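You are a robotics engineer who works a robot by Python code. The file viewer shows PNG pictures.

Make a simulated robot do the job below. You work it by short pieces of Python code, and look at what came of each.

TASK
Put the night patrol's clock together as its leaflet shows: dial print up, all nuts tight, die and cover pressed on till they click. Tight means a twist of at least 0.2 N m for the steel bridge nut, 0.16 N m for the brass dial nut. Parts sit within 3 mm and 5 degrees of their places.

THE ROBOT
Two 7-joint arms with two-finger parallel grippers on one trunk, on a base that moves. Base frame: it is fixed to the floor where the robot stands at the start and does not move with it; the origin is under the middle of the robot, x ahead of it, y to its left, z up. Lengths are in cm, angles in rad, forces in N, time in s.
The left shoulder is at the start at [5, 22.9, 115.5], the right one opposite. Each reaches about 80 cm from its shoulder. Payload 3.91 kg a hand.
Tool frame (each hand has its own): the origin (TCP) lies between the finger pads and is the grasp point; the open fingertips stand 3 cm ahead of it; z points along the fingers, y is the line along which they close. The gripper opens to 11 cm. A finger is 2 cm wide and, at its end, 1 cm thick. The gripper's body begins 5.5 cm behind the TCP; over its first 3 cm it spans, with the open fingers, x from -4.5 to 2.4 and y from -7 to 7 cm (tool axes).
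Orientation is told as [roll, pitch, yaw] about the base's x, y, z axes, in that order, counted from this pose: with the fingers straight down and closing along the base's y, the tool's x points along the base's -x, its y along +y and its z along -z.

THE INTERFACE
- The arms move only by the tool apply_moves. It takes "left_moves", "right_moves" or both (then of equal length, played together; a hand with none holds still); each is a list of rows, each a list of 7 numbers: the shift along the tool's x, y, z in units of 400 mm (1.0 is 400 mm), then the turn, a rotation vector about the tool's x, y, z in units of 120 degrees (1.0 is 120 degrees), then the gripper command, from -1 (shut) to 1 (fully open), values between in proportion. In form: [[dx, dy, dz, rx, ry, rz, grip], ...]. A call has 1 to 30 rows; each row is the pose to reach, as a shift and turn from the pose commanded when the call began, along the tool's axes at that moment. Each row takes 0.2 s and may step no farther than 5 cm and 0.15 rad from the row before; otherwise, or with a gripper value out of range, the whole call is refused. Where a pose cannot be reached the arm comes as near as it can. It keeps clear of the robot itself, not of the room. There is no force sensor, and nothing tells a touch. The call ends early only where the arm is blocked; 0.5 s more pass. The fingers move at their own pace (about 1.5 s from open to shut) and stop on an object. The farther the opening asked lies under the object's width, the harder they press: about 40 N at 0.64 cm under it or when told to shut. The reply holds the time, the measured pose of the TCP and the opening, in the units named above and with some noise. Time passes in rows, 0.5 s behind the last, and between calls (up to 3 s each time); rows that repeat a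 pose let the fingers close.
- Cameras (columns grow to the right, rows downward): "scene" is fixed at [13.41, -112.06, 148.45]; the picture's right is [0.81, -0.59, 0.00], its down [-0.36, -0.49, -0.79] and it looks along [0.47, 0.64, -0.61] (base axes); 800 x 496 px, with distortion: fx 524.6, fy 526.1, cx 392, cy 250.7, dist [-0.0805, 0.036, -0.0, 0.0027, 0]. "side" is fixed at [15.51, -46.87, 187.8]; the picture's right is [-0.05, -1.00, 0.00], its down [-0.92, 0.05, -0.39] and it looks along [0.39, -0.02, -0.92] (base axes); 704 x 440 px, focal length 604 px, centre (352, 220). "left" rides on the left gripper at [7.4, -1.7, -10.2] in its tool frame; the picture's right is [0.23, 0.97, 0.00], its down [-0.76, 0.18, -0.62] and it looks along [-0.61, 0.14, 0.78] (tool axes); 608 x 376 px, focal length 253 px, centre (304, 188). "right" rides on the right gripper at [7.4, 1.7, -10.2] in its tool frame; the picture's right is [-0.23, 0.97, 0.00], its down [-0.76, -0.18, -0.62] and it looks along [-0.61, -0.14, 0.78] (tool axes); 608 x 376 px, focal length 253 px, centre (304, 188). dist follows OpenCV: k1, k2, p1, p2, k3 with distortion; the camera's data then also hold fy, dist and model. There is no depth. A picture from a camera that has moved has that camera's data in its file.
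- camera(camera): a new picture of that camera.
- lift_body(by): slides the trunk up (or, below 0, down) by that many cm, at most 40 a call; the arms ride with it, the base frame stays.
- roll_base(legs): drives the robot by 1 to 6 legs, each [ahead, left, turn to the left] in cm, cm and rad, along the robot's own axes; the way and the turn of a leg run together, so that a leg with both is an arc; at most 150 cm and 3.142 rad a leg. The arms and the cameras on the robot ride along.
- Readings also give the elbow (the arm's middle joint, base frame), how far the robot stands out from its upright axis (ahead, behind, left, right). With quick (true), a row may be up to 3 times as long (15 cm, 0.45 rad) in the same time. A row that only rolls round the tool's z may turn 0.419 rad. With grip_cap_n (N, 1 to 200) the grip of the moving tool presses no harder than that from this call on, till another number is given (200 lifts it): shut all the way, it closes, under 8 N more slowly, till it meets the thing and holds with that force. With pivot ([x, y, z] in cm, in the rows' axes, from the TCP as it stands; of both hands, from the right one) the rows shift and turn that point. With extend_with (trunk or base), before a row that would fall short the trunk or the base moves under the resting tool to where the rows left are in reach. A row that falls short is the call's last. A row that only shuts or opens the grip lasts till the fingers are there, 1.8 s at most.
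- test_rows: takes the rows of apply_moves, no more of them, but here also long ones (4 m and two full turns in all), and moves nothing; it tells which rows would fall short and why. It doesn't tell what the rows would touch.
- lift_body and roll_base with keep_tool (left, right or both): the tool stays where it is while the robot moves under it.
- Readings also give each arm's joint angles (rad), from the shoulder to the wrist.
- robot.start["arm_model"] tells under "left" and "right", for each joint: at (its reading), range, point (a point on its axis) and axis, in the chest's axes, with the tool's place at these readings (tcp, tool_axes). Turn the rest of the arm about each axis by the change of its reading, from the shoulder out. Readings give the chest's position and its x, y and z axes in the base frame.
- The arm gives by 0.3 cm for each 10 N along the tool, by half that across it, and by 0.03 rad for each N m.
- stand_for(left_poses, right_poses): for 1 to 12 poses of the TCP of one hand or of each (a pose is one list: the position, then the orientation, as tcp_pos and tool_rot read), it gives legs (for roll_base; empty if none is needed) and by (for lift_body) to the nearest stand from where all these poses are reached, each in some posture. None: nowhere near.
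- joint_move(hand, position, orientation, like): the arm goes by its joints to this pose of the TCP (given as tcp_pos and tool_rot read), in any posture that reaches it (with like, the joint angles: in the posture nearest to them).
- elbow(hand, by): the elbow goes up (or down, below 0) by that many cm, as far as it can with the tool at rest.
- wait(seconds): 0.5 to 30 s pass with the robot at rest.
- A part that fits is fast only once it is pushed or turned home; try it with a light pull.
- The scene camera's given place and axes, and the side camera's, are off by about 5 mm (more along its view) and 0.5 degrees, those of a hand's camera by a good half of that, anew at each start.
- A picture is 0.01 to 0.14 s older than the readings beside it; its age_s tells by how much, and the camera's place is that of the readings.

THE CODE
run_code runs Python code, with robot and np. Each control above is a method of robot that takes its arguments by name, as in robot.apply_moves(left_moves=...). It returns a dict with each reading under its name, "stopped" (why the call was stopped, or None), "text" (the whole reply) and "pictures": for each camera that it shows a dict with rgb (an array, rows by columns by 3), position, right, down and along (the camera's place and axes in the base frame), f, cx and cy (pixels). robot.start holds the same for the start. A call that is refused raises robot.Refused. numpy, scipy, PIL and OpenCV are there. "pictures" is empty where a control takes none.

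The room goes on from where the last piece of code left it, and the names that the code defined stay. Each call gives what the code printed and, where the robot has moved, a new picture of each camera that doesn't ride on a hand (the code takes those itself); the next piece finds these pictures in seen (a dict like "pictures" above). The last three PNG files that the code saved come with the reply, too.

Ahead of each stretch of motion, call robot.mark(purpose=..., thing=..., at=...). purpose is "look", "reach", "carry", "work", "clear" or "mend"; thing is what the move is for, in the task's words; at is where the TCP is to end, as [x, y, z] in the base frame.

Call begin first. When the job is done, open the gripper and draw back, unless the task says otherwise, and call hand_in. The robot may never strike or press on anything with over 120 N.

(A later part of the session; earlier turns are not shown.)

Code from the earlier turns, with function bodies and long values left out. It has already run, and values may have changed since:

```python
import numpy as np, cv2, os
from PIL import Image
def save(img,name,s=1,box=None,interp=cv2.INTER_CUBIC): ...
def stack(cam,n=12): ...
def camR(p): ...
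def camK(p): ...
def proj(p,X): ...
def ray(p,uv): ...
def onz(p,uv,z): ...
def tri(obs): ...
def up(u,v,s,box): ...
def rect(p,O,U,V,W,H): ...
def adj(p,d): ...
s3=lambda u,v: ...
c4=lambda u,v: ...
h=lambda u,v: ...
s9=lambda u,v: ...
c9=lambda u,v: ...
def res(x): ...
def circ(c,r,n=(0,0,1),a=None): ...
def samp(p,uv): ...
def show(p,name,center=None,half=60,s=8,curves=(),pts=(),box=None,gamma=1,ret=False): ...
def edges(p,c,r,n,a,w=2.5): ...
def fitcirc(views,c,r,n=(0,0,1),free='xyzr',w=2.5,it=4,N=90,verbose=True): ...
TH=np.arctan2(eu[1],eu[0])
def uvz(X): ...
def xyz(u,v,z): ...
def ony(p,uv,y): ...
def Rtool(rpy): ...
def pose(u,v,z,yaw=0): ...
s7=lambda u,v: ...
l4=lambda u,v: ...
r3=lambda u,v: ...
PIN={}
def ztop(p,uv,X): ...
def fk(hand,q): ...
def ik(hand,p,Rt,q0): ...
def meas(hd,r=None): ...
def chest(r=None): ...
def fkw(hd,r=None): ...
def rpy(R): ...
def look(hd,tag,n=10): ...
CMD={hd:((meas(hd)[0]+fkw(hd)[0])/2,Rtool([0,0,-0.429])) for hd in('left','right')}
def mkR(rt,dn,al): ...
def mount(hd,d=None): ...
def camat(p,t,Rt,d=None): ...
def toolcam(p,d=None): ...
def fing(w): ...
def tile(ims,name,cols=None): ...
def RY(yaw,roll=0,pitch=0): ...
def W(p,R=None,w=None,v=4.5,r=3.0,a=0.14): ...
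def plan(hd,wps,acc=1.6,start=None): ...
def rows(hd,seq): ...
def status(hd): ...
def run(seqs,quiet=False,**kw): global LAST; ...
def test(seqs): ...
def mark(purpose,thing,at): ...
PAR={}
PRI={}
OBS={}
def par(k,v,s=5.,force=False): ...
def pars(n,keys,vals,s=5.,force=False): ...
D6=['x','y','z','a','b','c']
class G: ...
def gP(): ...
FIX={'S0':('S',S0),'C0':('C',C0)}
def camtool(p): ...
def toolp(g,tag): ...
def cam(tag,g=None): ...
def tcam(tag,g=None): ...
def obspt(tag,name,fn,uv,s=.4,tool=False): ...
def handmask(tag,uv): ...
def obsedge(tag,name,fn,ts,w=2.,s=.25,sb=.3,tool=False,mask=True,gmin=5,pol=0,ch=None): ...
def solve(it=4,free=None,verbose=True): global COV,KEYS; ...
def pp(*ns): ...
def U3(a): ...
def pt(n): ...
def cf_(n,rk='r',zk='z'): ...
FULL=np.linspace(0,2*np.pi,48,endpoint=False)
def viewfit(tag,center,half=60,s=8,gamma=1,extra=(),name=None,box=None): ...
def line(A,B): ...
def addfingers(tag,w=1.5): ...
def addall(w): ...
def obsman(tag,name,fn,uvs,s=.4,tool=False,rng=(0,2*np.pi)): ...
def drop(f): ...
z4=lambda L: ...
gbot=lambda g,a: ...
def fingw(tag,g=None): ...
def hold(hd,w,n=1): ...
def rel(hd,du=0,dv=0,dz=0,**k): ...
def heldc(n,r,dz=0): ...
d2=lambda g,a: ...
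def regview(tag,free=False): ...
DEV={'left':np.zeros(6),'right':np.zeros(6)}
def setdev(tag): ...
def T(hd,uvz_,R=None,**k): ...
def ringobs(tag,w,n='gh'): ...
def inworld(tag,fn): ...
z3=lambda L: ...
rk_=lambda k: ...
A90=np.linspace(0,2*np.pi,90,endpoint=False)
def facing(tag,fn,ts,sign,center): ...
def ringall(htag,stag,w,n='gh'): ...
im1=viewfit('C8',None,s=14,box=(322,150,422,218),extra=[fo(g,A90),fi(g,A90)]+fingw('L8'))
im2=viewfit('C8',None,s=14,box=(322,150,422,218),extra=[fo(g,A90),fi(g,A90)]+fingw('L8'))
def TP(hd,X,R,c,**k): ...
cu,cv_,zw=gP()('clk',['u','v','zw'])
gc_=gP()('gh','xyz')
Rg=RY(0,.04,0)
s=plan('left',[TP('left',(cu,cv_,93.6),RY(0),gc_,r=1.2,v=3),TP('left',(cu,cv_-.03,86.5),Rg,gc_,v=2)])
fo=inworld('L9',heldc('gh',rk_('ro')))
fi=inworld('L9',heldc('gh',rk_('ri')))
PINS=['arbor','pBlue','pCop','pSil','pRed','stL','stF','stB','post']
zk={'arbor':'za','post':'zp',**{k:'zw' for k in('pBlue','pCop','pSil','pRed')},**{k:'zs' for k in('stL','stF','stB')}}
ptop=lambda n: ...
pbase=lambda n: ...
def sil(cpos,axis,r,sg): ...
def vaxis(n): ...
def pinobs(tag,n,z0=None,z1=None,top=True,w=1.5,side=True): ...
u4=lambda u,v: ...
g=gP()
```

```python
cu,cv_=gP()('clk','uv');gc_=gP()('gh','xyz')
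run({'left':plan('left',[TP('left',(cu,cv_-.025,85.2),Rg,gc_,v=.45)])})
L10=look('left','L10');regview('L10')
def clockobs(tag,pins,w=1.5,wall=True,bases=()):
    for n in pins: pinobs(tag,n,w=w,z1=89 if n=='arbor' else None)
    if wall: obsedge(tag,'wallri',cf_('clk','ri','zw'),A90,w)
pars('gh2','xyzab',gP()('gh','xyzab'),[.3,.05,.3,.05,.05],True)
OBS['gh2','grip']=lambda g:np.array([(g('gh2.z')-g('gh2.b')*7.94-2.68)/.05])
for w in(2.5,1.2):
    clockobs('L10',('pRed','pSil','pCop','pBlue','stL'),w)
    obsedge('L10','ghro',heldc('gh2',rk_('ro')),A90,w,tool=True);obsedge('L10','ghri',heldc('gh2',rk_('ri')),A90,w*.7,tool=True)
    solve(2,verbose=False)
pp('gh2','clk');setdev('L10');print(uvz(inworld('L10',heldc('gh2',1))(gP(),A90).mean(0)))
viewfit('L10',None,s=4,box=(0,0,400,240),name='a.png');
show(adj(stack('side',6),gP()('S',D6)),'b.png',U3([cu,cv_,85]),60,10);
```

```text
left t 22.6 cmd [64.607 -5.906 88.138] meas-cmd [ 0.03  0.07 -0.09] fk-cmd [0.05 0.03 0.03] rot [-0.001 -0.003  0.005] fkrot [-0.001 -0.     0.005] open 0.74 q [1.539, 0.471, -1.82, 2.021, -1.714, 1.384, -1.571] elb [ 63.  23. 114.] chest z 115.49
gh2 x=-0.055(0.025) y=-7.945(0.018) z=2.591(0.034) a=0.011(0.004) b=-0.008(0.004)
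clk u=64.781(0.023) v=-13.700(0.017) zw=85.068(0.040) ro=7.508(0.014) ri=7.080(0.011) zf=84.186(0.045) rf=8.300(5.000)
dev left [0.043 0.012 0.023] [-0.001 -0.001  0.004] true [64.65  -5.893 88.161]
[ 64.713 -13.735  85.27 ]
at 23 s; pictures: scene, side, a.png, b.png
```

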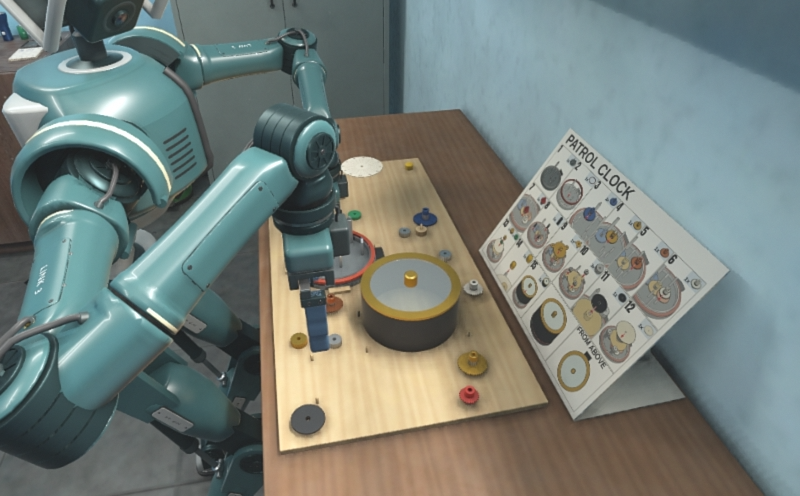

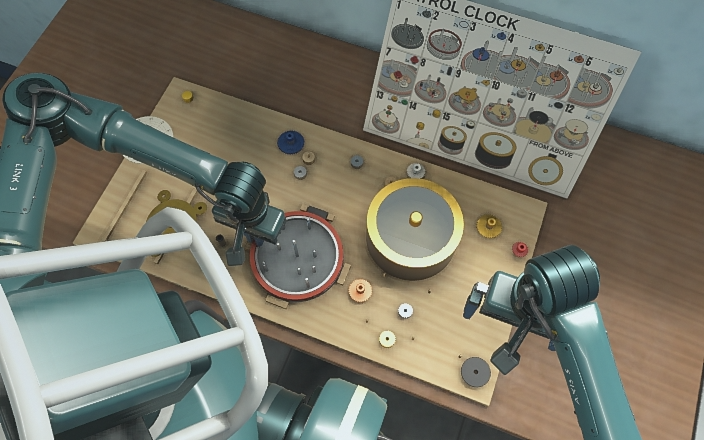

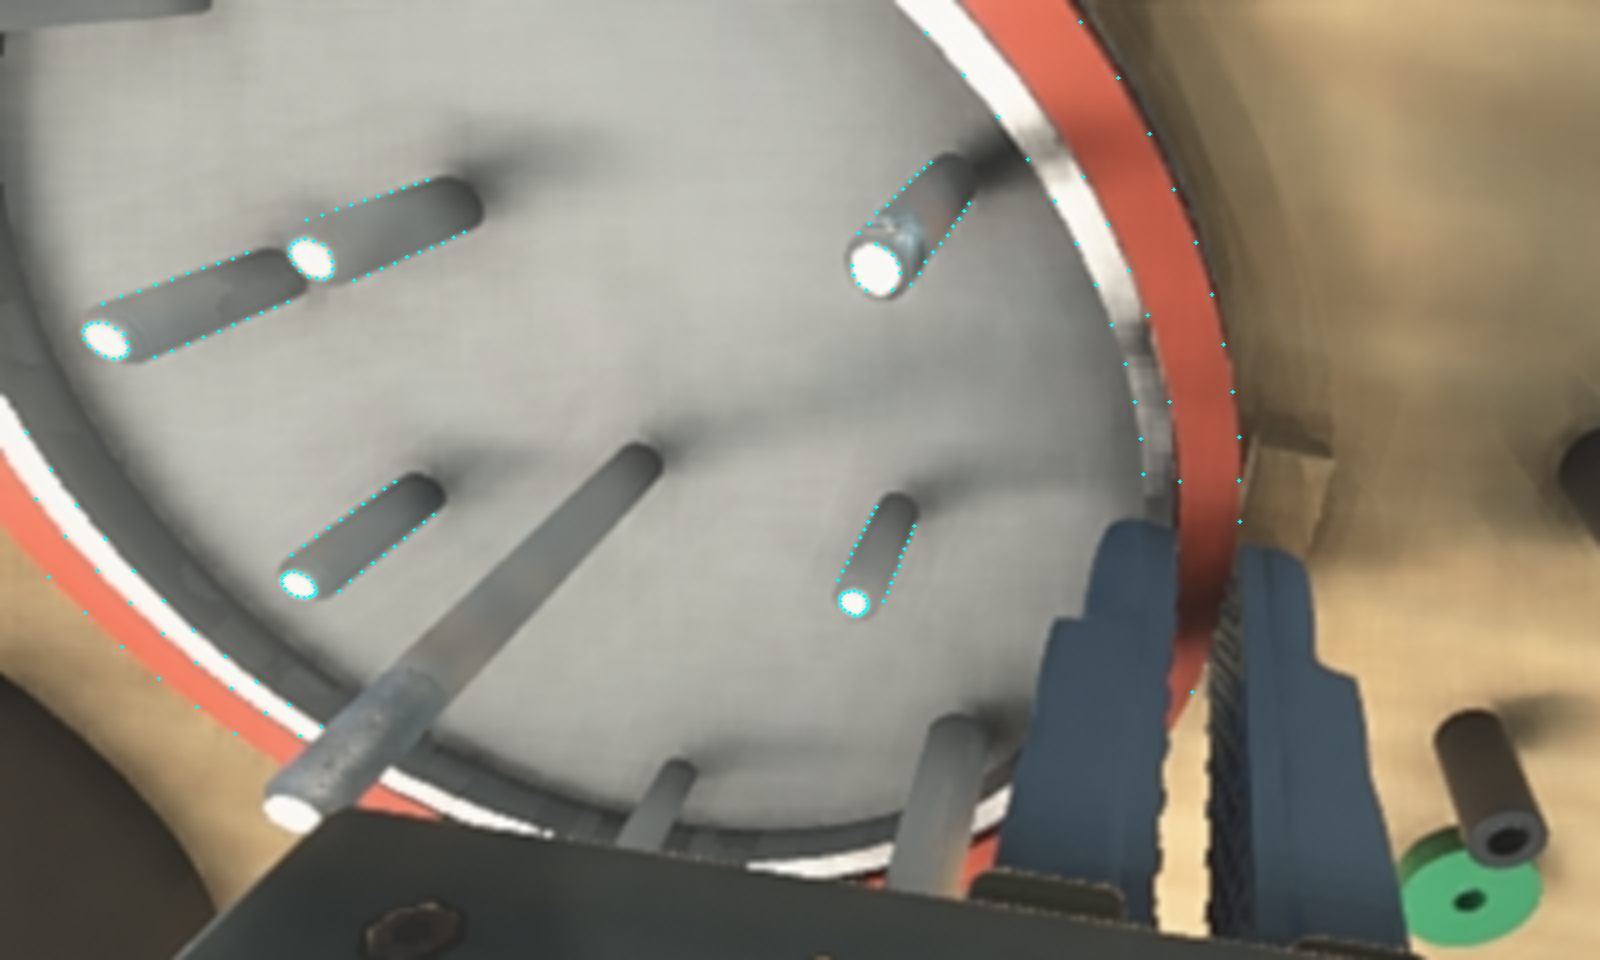

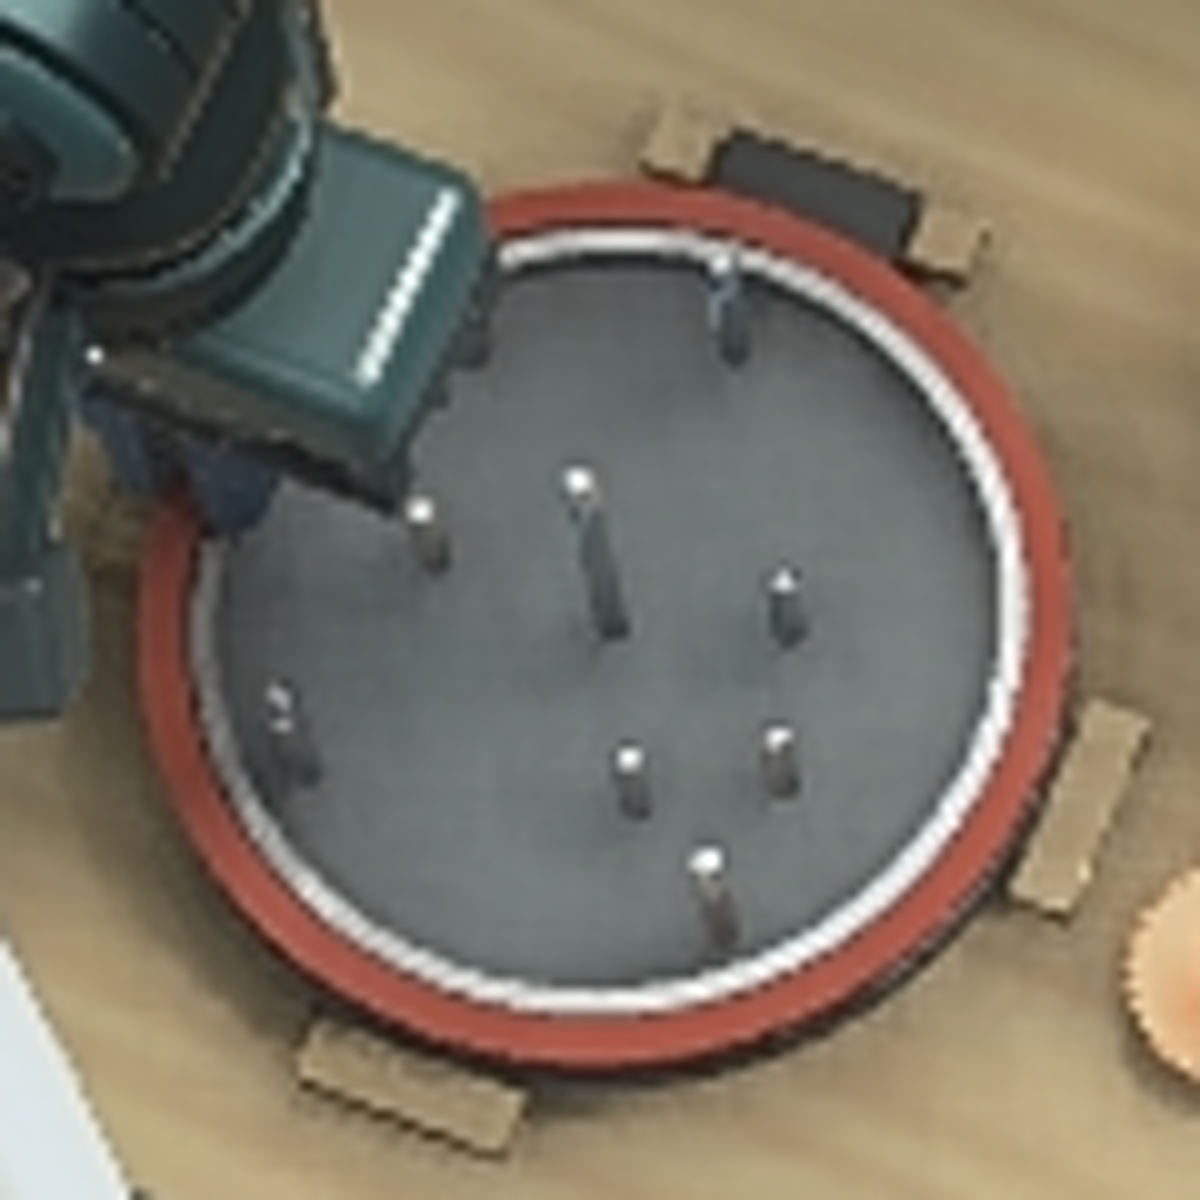

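```python
mark('clear','gasket',CMD['left'][0])
run({'left':hold('left',1.8)},grip_cap_n=200)
L11=look('left','L11');regview('L11')
pars('g3','uvz',[cu,cv_,84.7],[.2,.2,.5],True);pars('g3','ab',[0,0],.05,True)
def tiltc(n,r,dz=0):
    def f(g,a):
        u,v,z,ta,tb=g(n,'uvzab'); nn=U3([ta,tb,1]); nn=nn/np.linalg.norm(nn)
        return circ(U3([u,v,z])+nn*(dz(g) if callable(dz) else dz),r(g) if callable(r) else r,nn,a+TH)
    return f
g=gP()
viewfit('L11',None,s=4,box=(0,0,400,240),name='a.png',extra=[tiltc('g3',8.38)(g,A90)]);
FIX['S11']=('S',stack('side',6));FIX['C11']=('C',stack('scene',6))
show(cam('S11'),'b.png',U3([cu,cv_,85]),60,10,[tiltc('g3',8.38)(g,A90)]);
```

```text
left t 23.2 cmd [64.607 -5.906 88.138] meas-cmd [ 0.04  0.06 -0.09] fk-cmd [0.06 0.02 0.03] rot [-0.002 -0.003 -0.001] fkrot [-0.001 -0.     0.   ] open 1.81 q [1.539, 0.471, -1.82, 2.021, -1.714, 1.384, -1.576] elb [ 63.  23. 114.] chest z 115.49
at 23 s; pictures: scene, side, a.png, b.png
```

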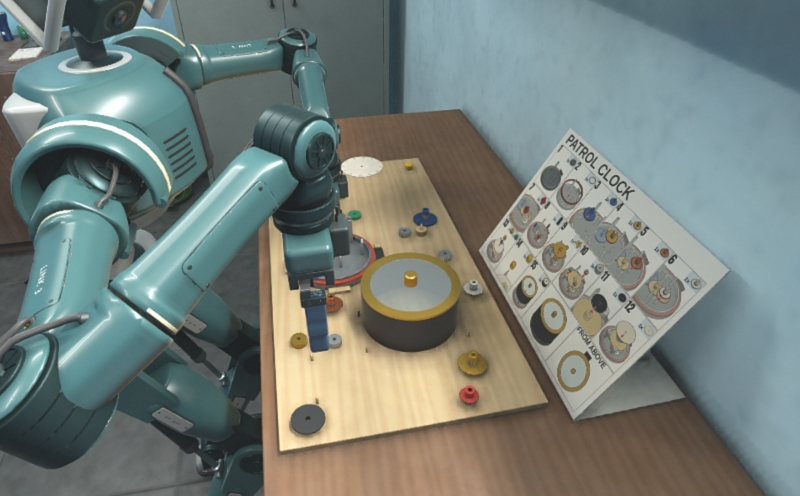

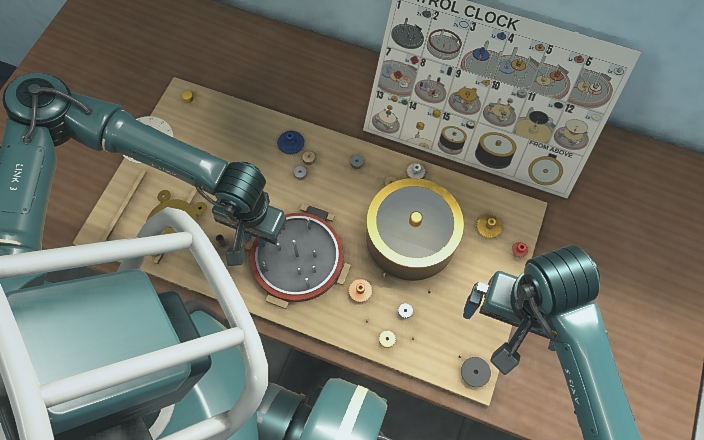

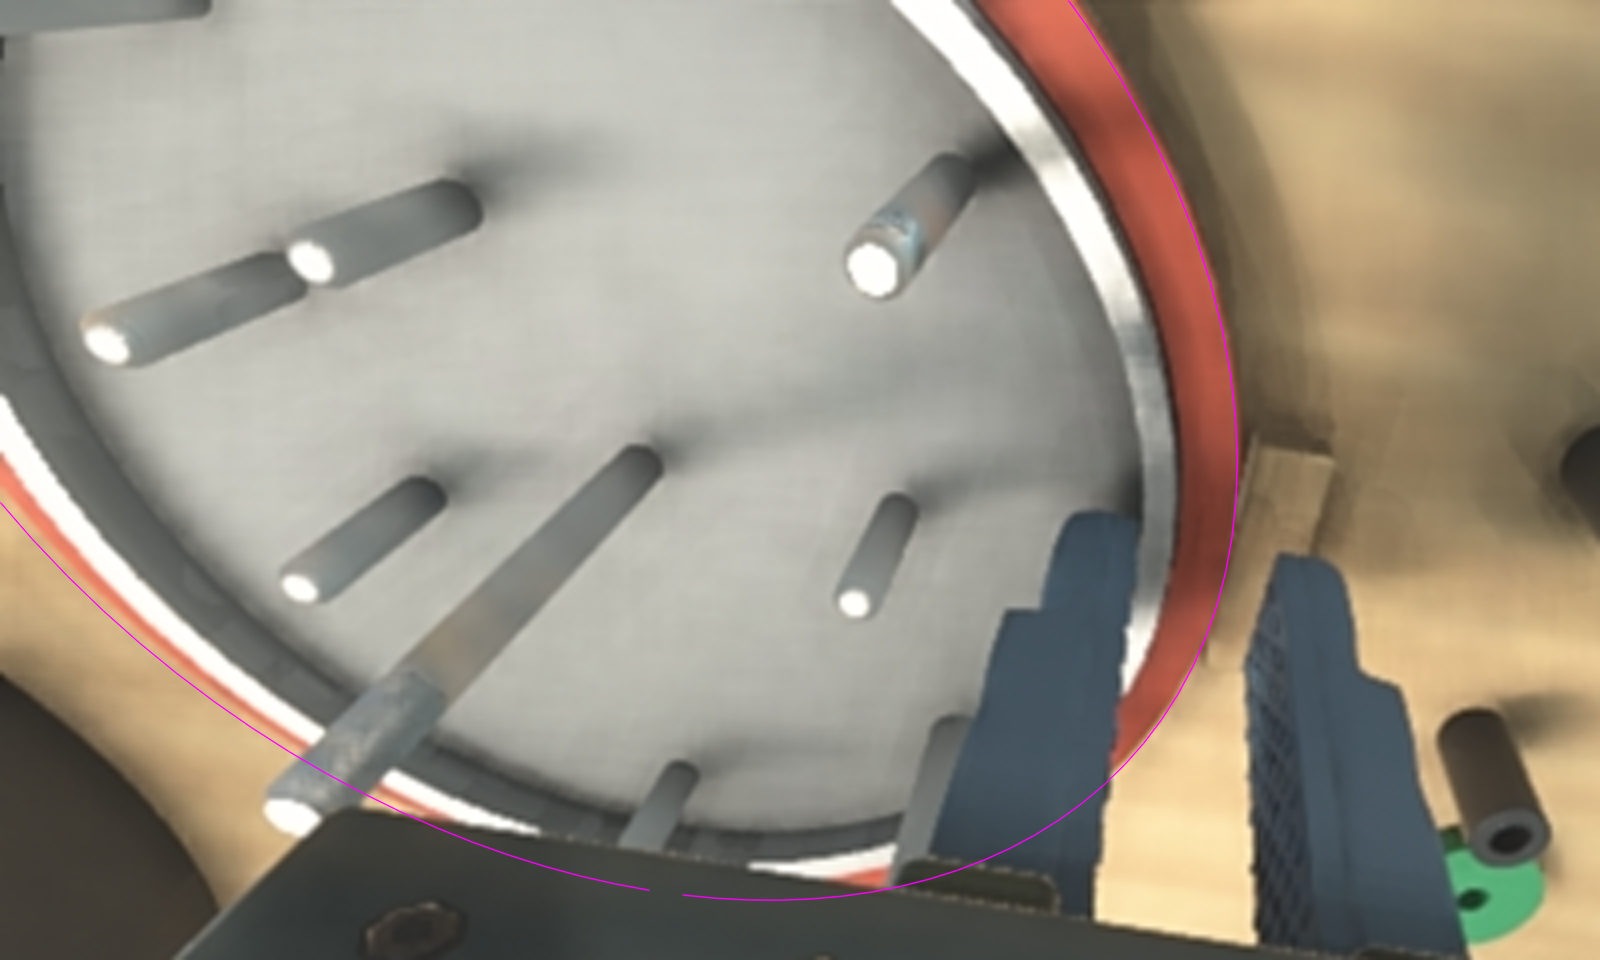

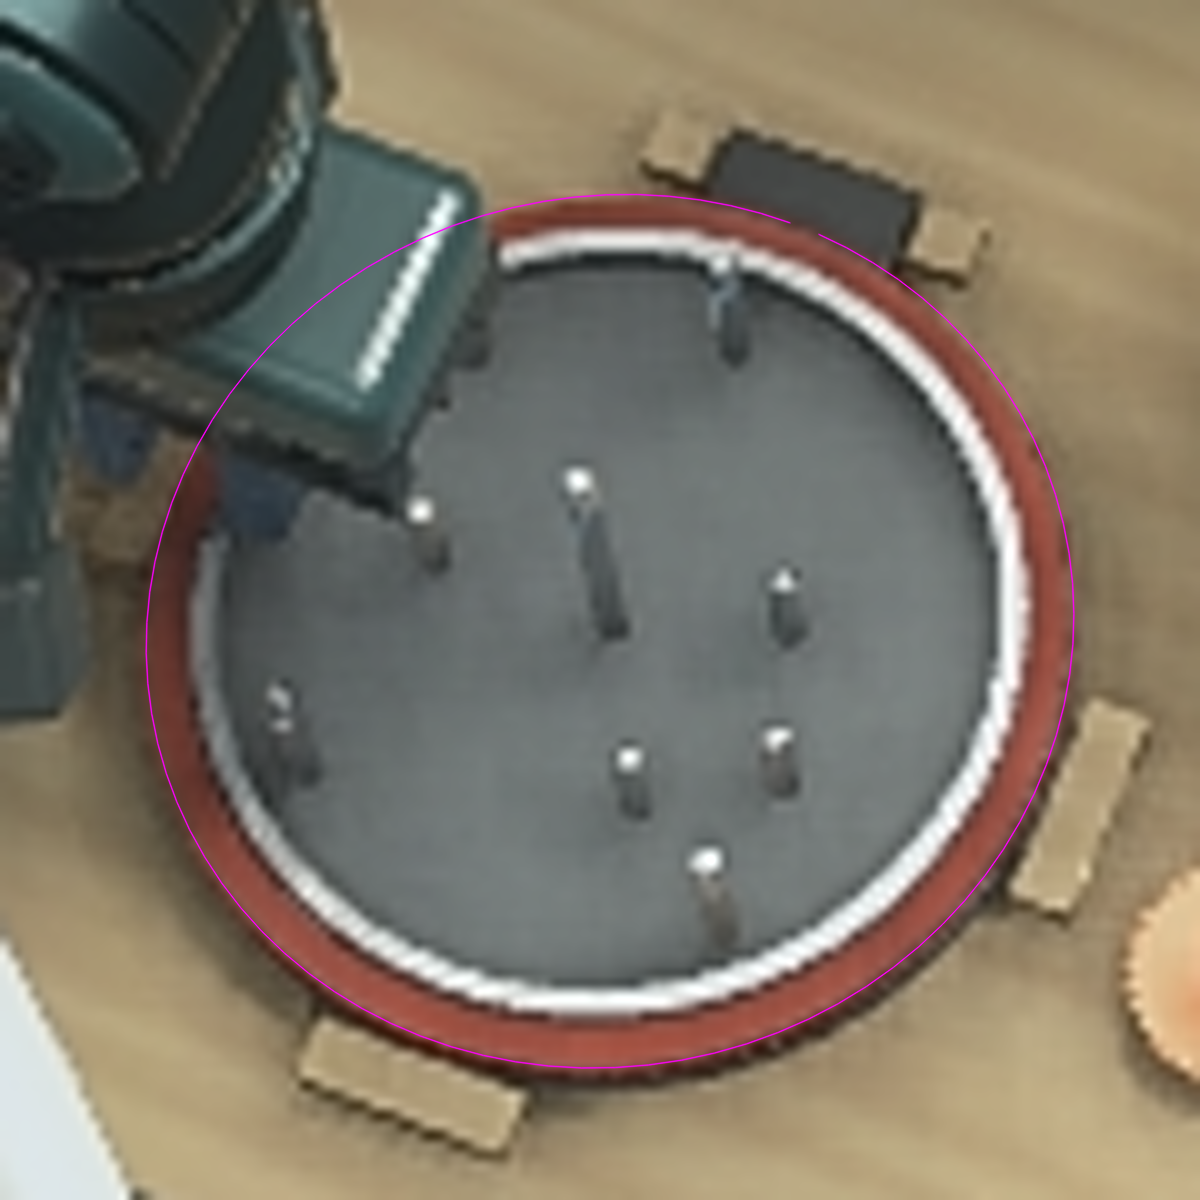

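```python
for w in(2.5,1.2):
    clockobs('L11',('pRed','pSil','pCop','pBlue','stL'),w)
    obsedge('L11','g3',tiltc('g3',rk_('ro')),A90,w+1,gmin=8)
    fo=tiltc('g3',rk_('ro'));obsedge('S11','g3',fo,np.radians(np.linspace(-100,40,30)),w);obsedge('S11','g3b',fo,np.radians(np.linspace(150,260,30)),1.)
    addfingers('L11',1.2)
    solve(2,verbose=False)
pp('g3','clk','fg','mleft');setdev('L11')
pars('blue',['zd','rd','rh','ri'],[83.45,2.6,.68,.35],[.5,.3,.1,.05])
for w in(2.5,1.5):
    for tag in('L3','L8'):
        obsedge(tag,'blued',cf_('blue','rd','zd'),A90,w,s=.6);obsedge(tag,'blueh',cf_('blue','rh','z'),FULL,1.2)
    solve(2,verbose=False)
pp('blue')
g=gP();ex=[cf_('blue','rd','zd')(g,A90),cf_('blue','rh')(g,A90),cf_('blue','ri')(g,A90)]
tile([viewfit('L3',U3(g('blue','uvz')-[0,0,1.5]),48,9,extra=ex),viewfit('L8',U3(g('blue','uvz')-[0,0,1.5]),36,12,extra=ex)],'a.png')
```

```text
g3 u=64.739(0.050) v=-13.684(0.027) z=84.586(0.116) a=0.012(0.012) b=0.001(0.006)
clk u=64.781(0.021) v=-13.698(0.016) zw=85.055(0.038) ro=7.508(0.014) ri=7.079(0.011) zf=84.173(0.043) rf=8.300(5.000)
fg w=0.082(0.008) z=2.900(0.034) x=0.972(0.004)
mleft x=-0.132(0.014) y=0.322(0.008) z=0.134(0.033) a=-0.002(0.000) b=-0.000(0.001) c=0.001(0.001)
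dev left [ 0.052  0.011 -0.004] [-0.001 -0.001 -0.   ] true [64.659 -5.895 88.134]
blue u=86.436(0.034) v=-2.856(0.028) z=86.005(0.044) zd=83.449(0.051) rd=2.731(0.024) rh=0.731(0.015) ri=0.350(0.050)
at 23 s; pictures: a.png
```

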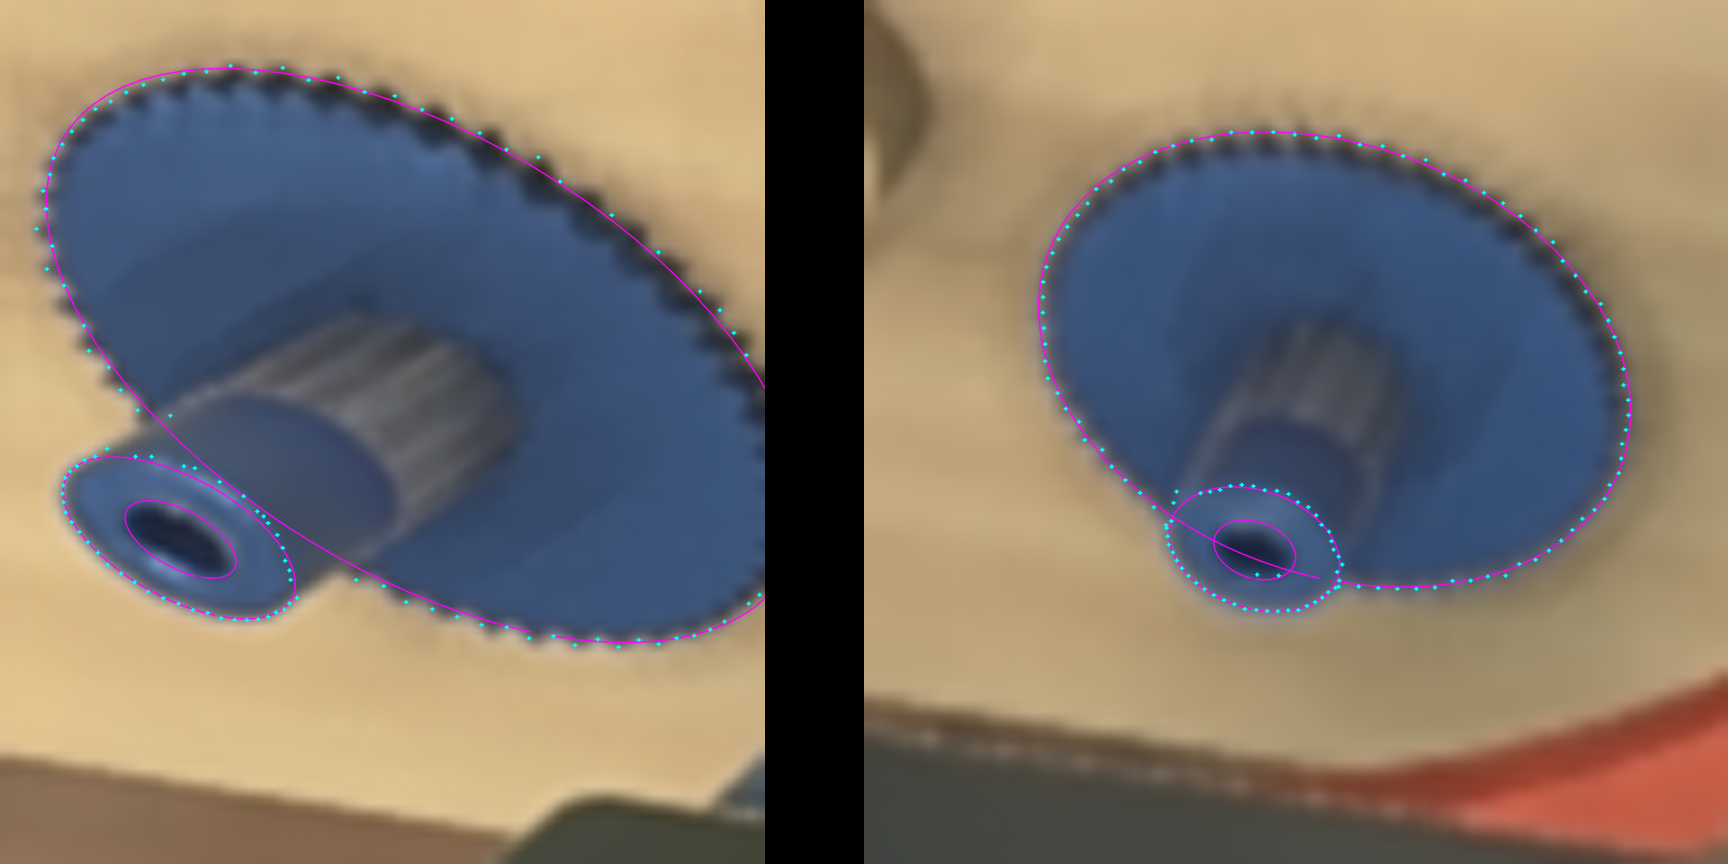

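```python
bu,bv,bz_=gP()('blue','uvz')
mark('reach','blue wheel',U3([bu,bv,bz_+1.82]))
s=plan('left',[T('left',(65.5,-3.6,92),RY(0),r=2.5,v=3),T('left',(bu,bv,92),w=3.0,r=2.5),T('left',(bu,bv,bz_+1.82),v=1.5)])
run({'left':s})
L12=look('left','L12');regview('L12')
for n in('blue',): pass
for w in(2.5,1.5):
    obsedge('L12','blued',cf_('blue','rd','zd'),A90,w,s=.6);obsedge('L12','blueh',cf_('blue','rh','z'),FULL,w*.8);addfingers('L12',1.2)
    solve(2,verbose=False)
pp('blue');setdev('L12')
g=gP();ex=[cf_('blue','rd','zd')(g,A90),cf_('blue','rh')(g,A90),cf_('blue','ri')(g,A90)]
viewfit('L12',None,s=6,box=(170,50,420,240),extra=ex,name='a.png');
```

```text
left t 25.9 cmd [86.384 -2.867 87.829] meas-cmd [0.13 0.   0.  ] fk-cmd [ 0.13 -0.11  0.05] rot [ 0.004 -0.001 -0.004] fkrot [ 0.005  0.001 -0.005] open 3.01 q [1.482, 0.265, -1.717, 1.051, -1.562, 1.388, -2.356] elb [ 64.  17. 112.] chest z 115.49
blue u=86.455(0.029) v=-2.829(0.022) z=85.987(0.042) zd=83.433(0.048) rd=2.708(0.017) rh=0.735(0.012) ri=0.350(0.050)
dev left [ 0.12  -0.053  0.027] [ 0.004 -0.    -0.003] true [86.504 -2.92  87.857]
at 26 s; pictures: scene, side, a.png
```

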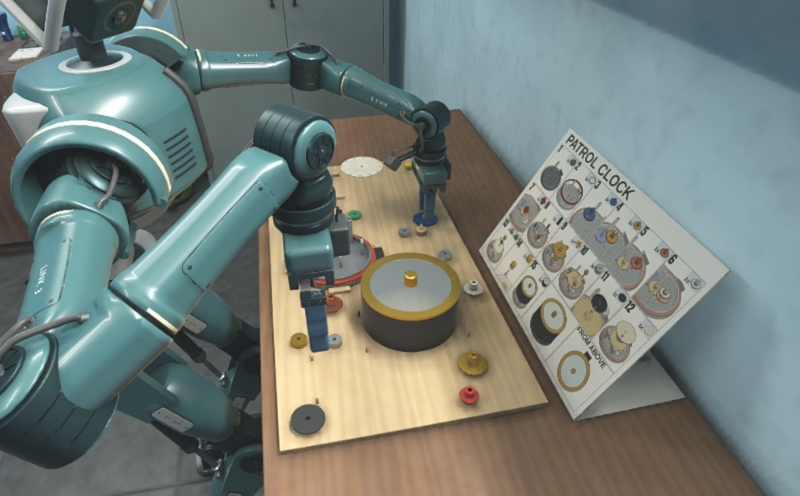

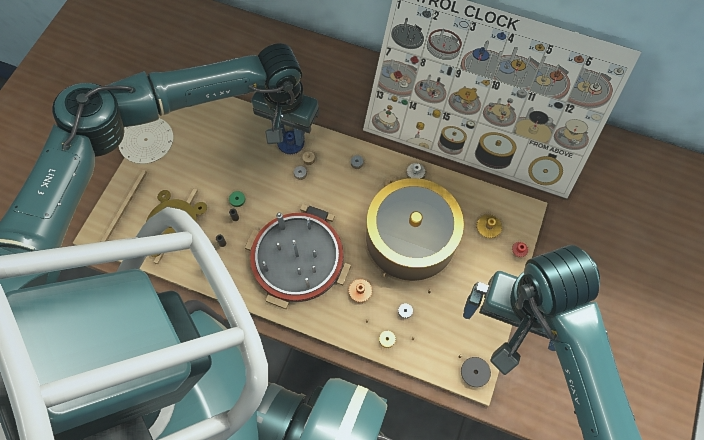

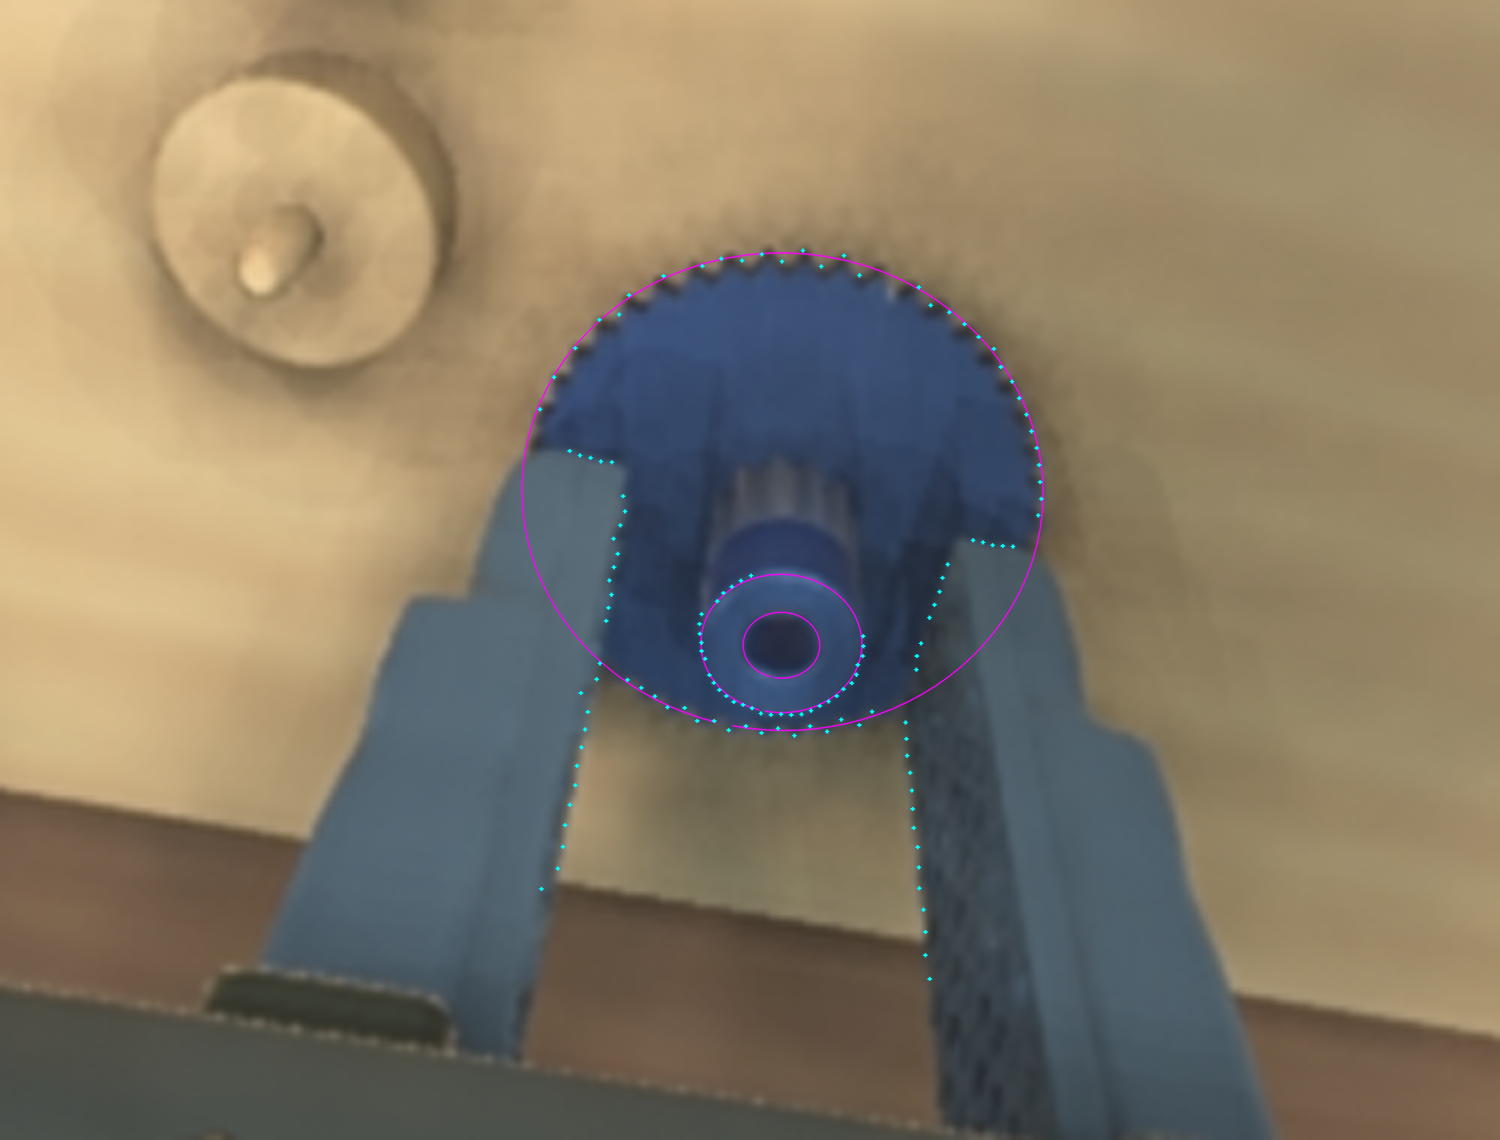

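```python
def grip(hd,f,n=1): return run({hd:hold(hd,0,n)},grip_cap_n=f)
def inhand0(tag,n,ztop=None):
    t,Rt=toolp(gP(),tag); X=U3(gP()(n,'uvz')); c=Rt.T@(X-t); nn=Rt.T@np.array([0,0,-1.]); return np.array([c[0],0,c[2],nn[0]/nn[2],0])
ih=inhand0('L12','blue');print(ih)
grip('left',20)
pu,pv=gP()('pBlue','uv'); Hb=PAR['blue.z']-PAR['bz']; cb_=np.array([ih[0],0,ih[2]+Hb])
mark('carry','blue wheel',U3([pu,pv,84.17+cb_[2]]))
DEV['left']=np.r_[U3([.07,0,.02]),0,-.001,0]
s=plan('left',[TP('left',(bu-1,bv,91.4),RY(0),cb_,v=3,r=4),TP('left',(pu,pv+.1,91.4),RY(0),cb_,r=1.2),TP('left',(pu,pv,87.4),RY(0),cb_,v=1.5)])
run({'left':s})
L13=look('left','L13');regview('L13')
pars('hb','xyzab',ih,[.1,.02,.05,.01,.005],True)
hbd=heldc('hb',lambda g:g('blue.rd'),lambda g:g('blue.z')-g('blue.zd'));hbh=heldc('hb',lambda g:g('blue.rh'))
g=gP()
viewfit('L13',None,s=4,box=(0,0,440,260),name='a.png',extra=[inworld('L13',f)(g,A90) for f in(hbd,hbh)]+[circ(ptop(n)(g),.18) for n in PINS]+[cf_('clk','ri','zw')(g,A90)]);
```

```text
[ 0.044  0.     1.87  -0.003  0.   ]
left t 26.8 cmd [86.384 -2.867 87.829] meas-cmd [ 0.15  0.02 -0.01] fk-cmd [ 0.2  -0.08  0.05] rot [0.003 0.001 0.002] fkrot [ 0.003 -0.     0.002] open 1.46 q [1.482, 0.265, -1.717, 1.049, -1.562, 1.386, -2.351] elb [ 64.  17. 112.] chest z 115.49
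left t 29.6 cmd [ 64.769 -10.186  92.085] meas-cmd [-0.17 -0.01 -0.11] fk-cmd [ 0.05 -0.04 -0.03] rot [0.004 0.001 0.002] fkrot [0.004 0.    0.004] open 1.47 q [1.599, 0.361, -1.745, 1.965, -1.607, 1.412, -1.534] elb [ 64.  19. 116.] chest z 115.47
at 30 s; pictures: scene, side, a.png
```

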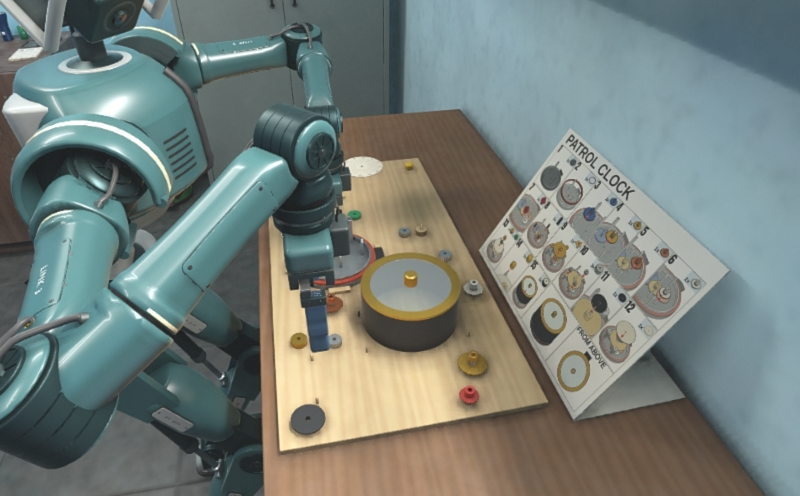

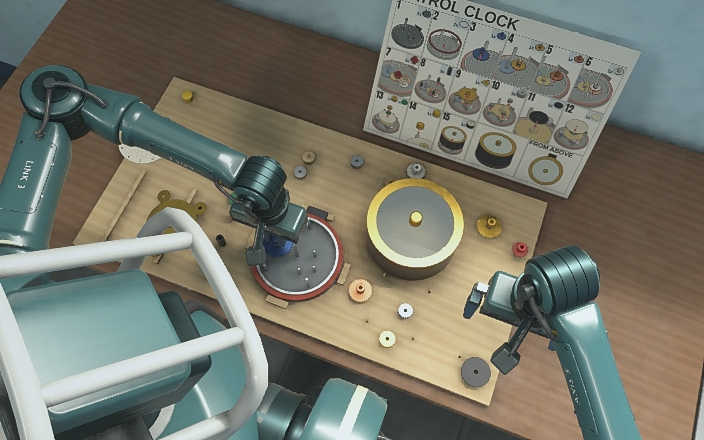

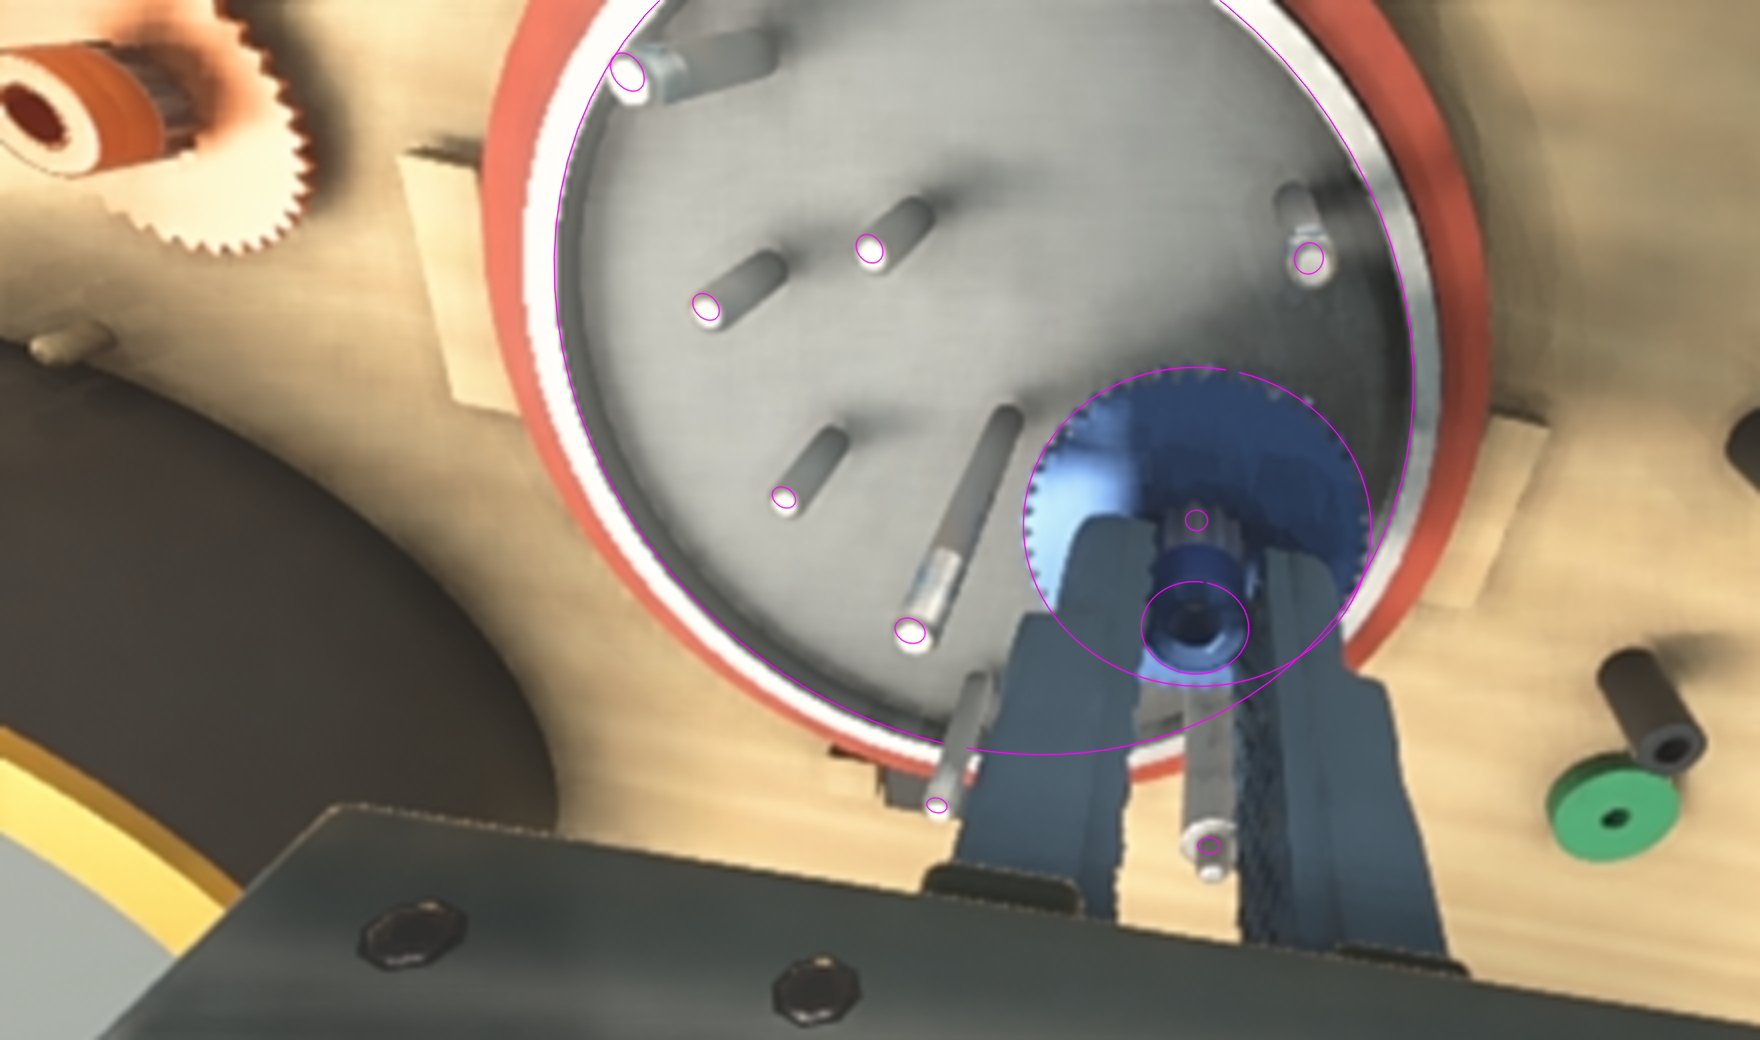

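```python
drop(lambda k:k[1]=='ptpost')
pars('post',['zs'],[89.9],.5); PAR['pin.zp']=90.8;PRI['pin.zp']=(90.8,1)
obspt('L13','ptpost',ptop('post'),u4(1212,873),.5);obspt('C0','ptpost',ptop('post'),c9(731,600),.8);obspt('L2','ptpost',ptop('post'),up(1127,480,4,(60,0)),.6)
for n,uv in dict(sp3=(1672,747),green=(1614,818),copper=(35,115)).items(): obspt('L13','p'+n,pt(n),u4(*uv),.6)
for w in(2.5,1.2):
    clockobs('L13',('pRed','pSil','pCop','stL','stF','arbor'),w);pinobs('L13','stB',86.5,88,True,w)
    obsedge('L13','postsh',cf_('post','rs','zs') if 'post.rs' in PAR else (par('post.rs',.5,.1) or cf_('post','rs','zs')),np.radians(np.linspace(120,330,14)),w)
    pinobs('L13','post',85.5,89,False,w)
    obsedge('L13','hbd',hbd,A90,w,s=.6,tool=True);obsedge('L13','hbh',hbh,FULL,1.2,tool=True)
    solve(2,verbose=w<2)
pp('hb','pBlue','post','pin','stB','stF');setdev('L13')
def heldpt(tag,n,dz):
    g=gP(); t,Rt=toolp(g,tag); x,y,z,a,b=g(n,'xyzab'); nn=np.array([a,b,1]);nn/=np.linalg.norm(nn); c=np.array([x,y,z])+nn*dz
    return c,uvz(t+Rt@c)
print(heldpt('L13','hb',Hb))
viewfit('L13',None,s=7,box=(140,0,380,230),name='a.png');
```

```text
worst [(('gh', 'grip'), np.float64(2.5)), (('L2', 'psnut2'), np.float64(2.4)), (('L8', 'pdie'), np.float64(2.0)), (('L9', 'pgreen'), np.float64(2.0)), (('C0', 'pbrass'), np.float64(1.9)), (('R0', 'fe1'), np.float64(1.8))]
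hb x=0.066(0.030) y=0.013(0.011) z=1.879(0.044) a=-0.008(0.007) b=-0.002(0.004)
pBlue u=64.793(0.020) v=-10.186(0.014)
post u=68.879(0.055) v=-8.975(0.027) zs=89.831(0.067) rs=0.558(0.029)
pin za=91.485(0.035) zp=90.473(0.076) zw=86.804(0.038) zs=88.312(0.041) r=0.294(0.002) rt=0.176(0.004) rp=0.547(0.026)
stB u=70.644(0.058) v=-13.702(0.031)
stF u=60.223(0.020) v=-17.806(0.021)
dev left [-0.013 -0.037 -0.085] [0.004 0.001 0.003] true [ 64.757 -10.223  92.   ]
(array([0.043, 0.009, 4.714]), array([ 64.7  , -10.202,  87.286]))
at 30 s; pictures: a.png
```

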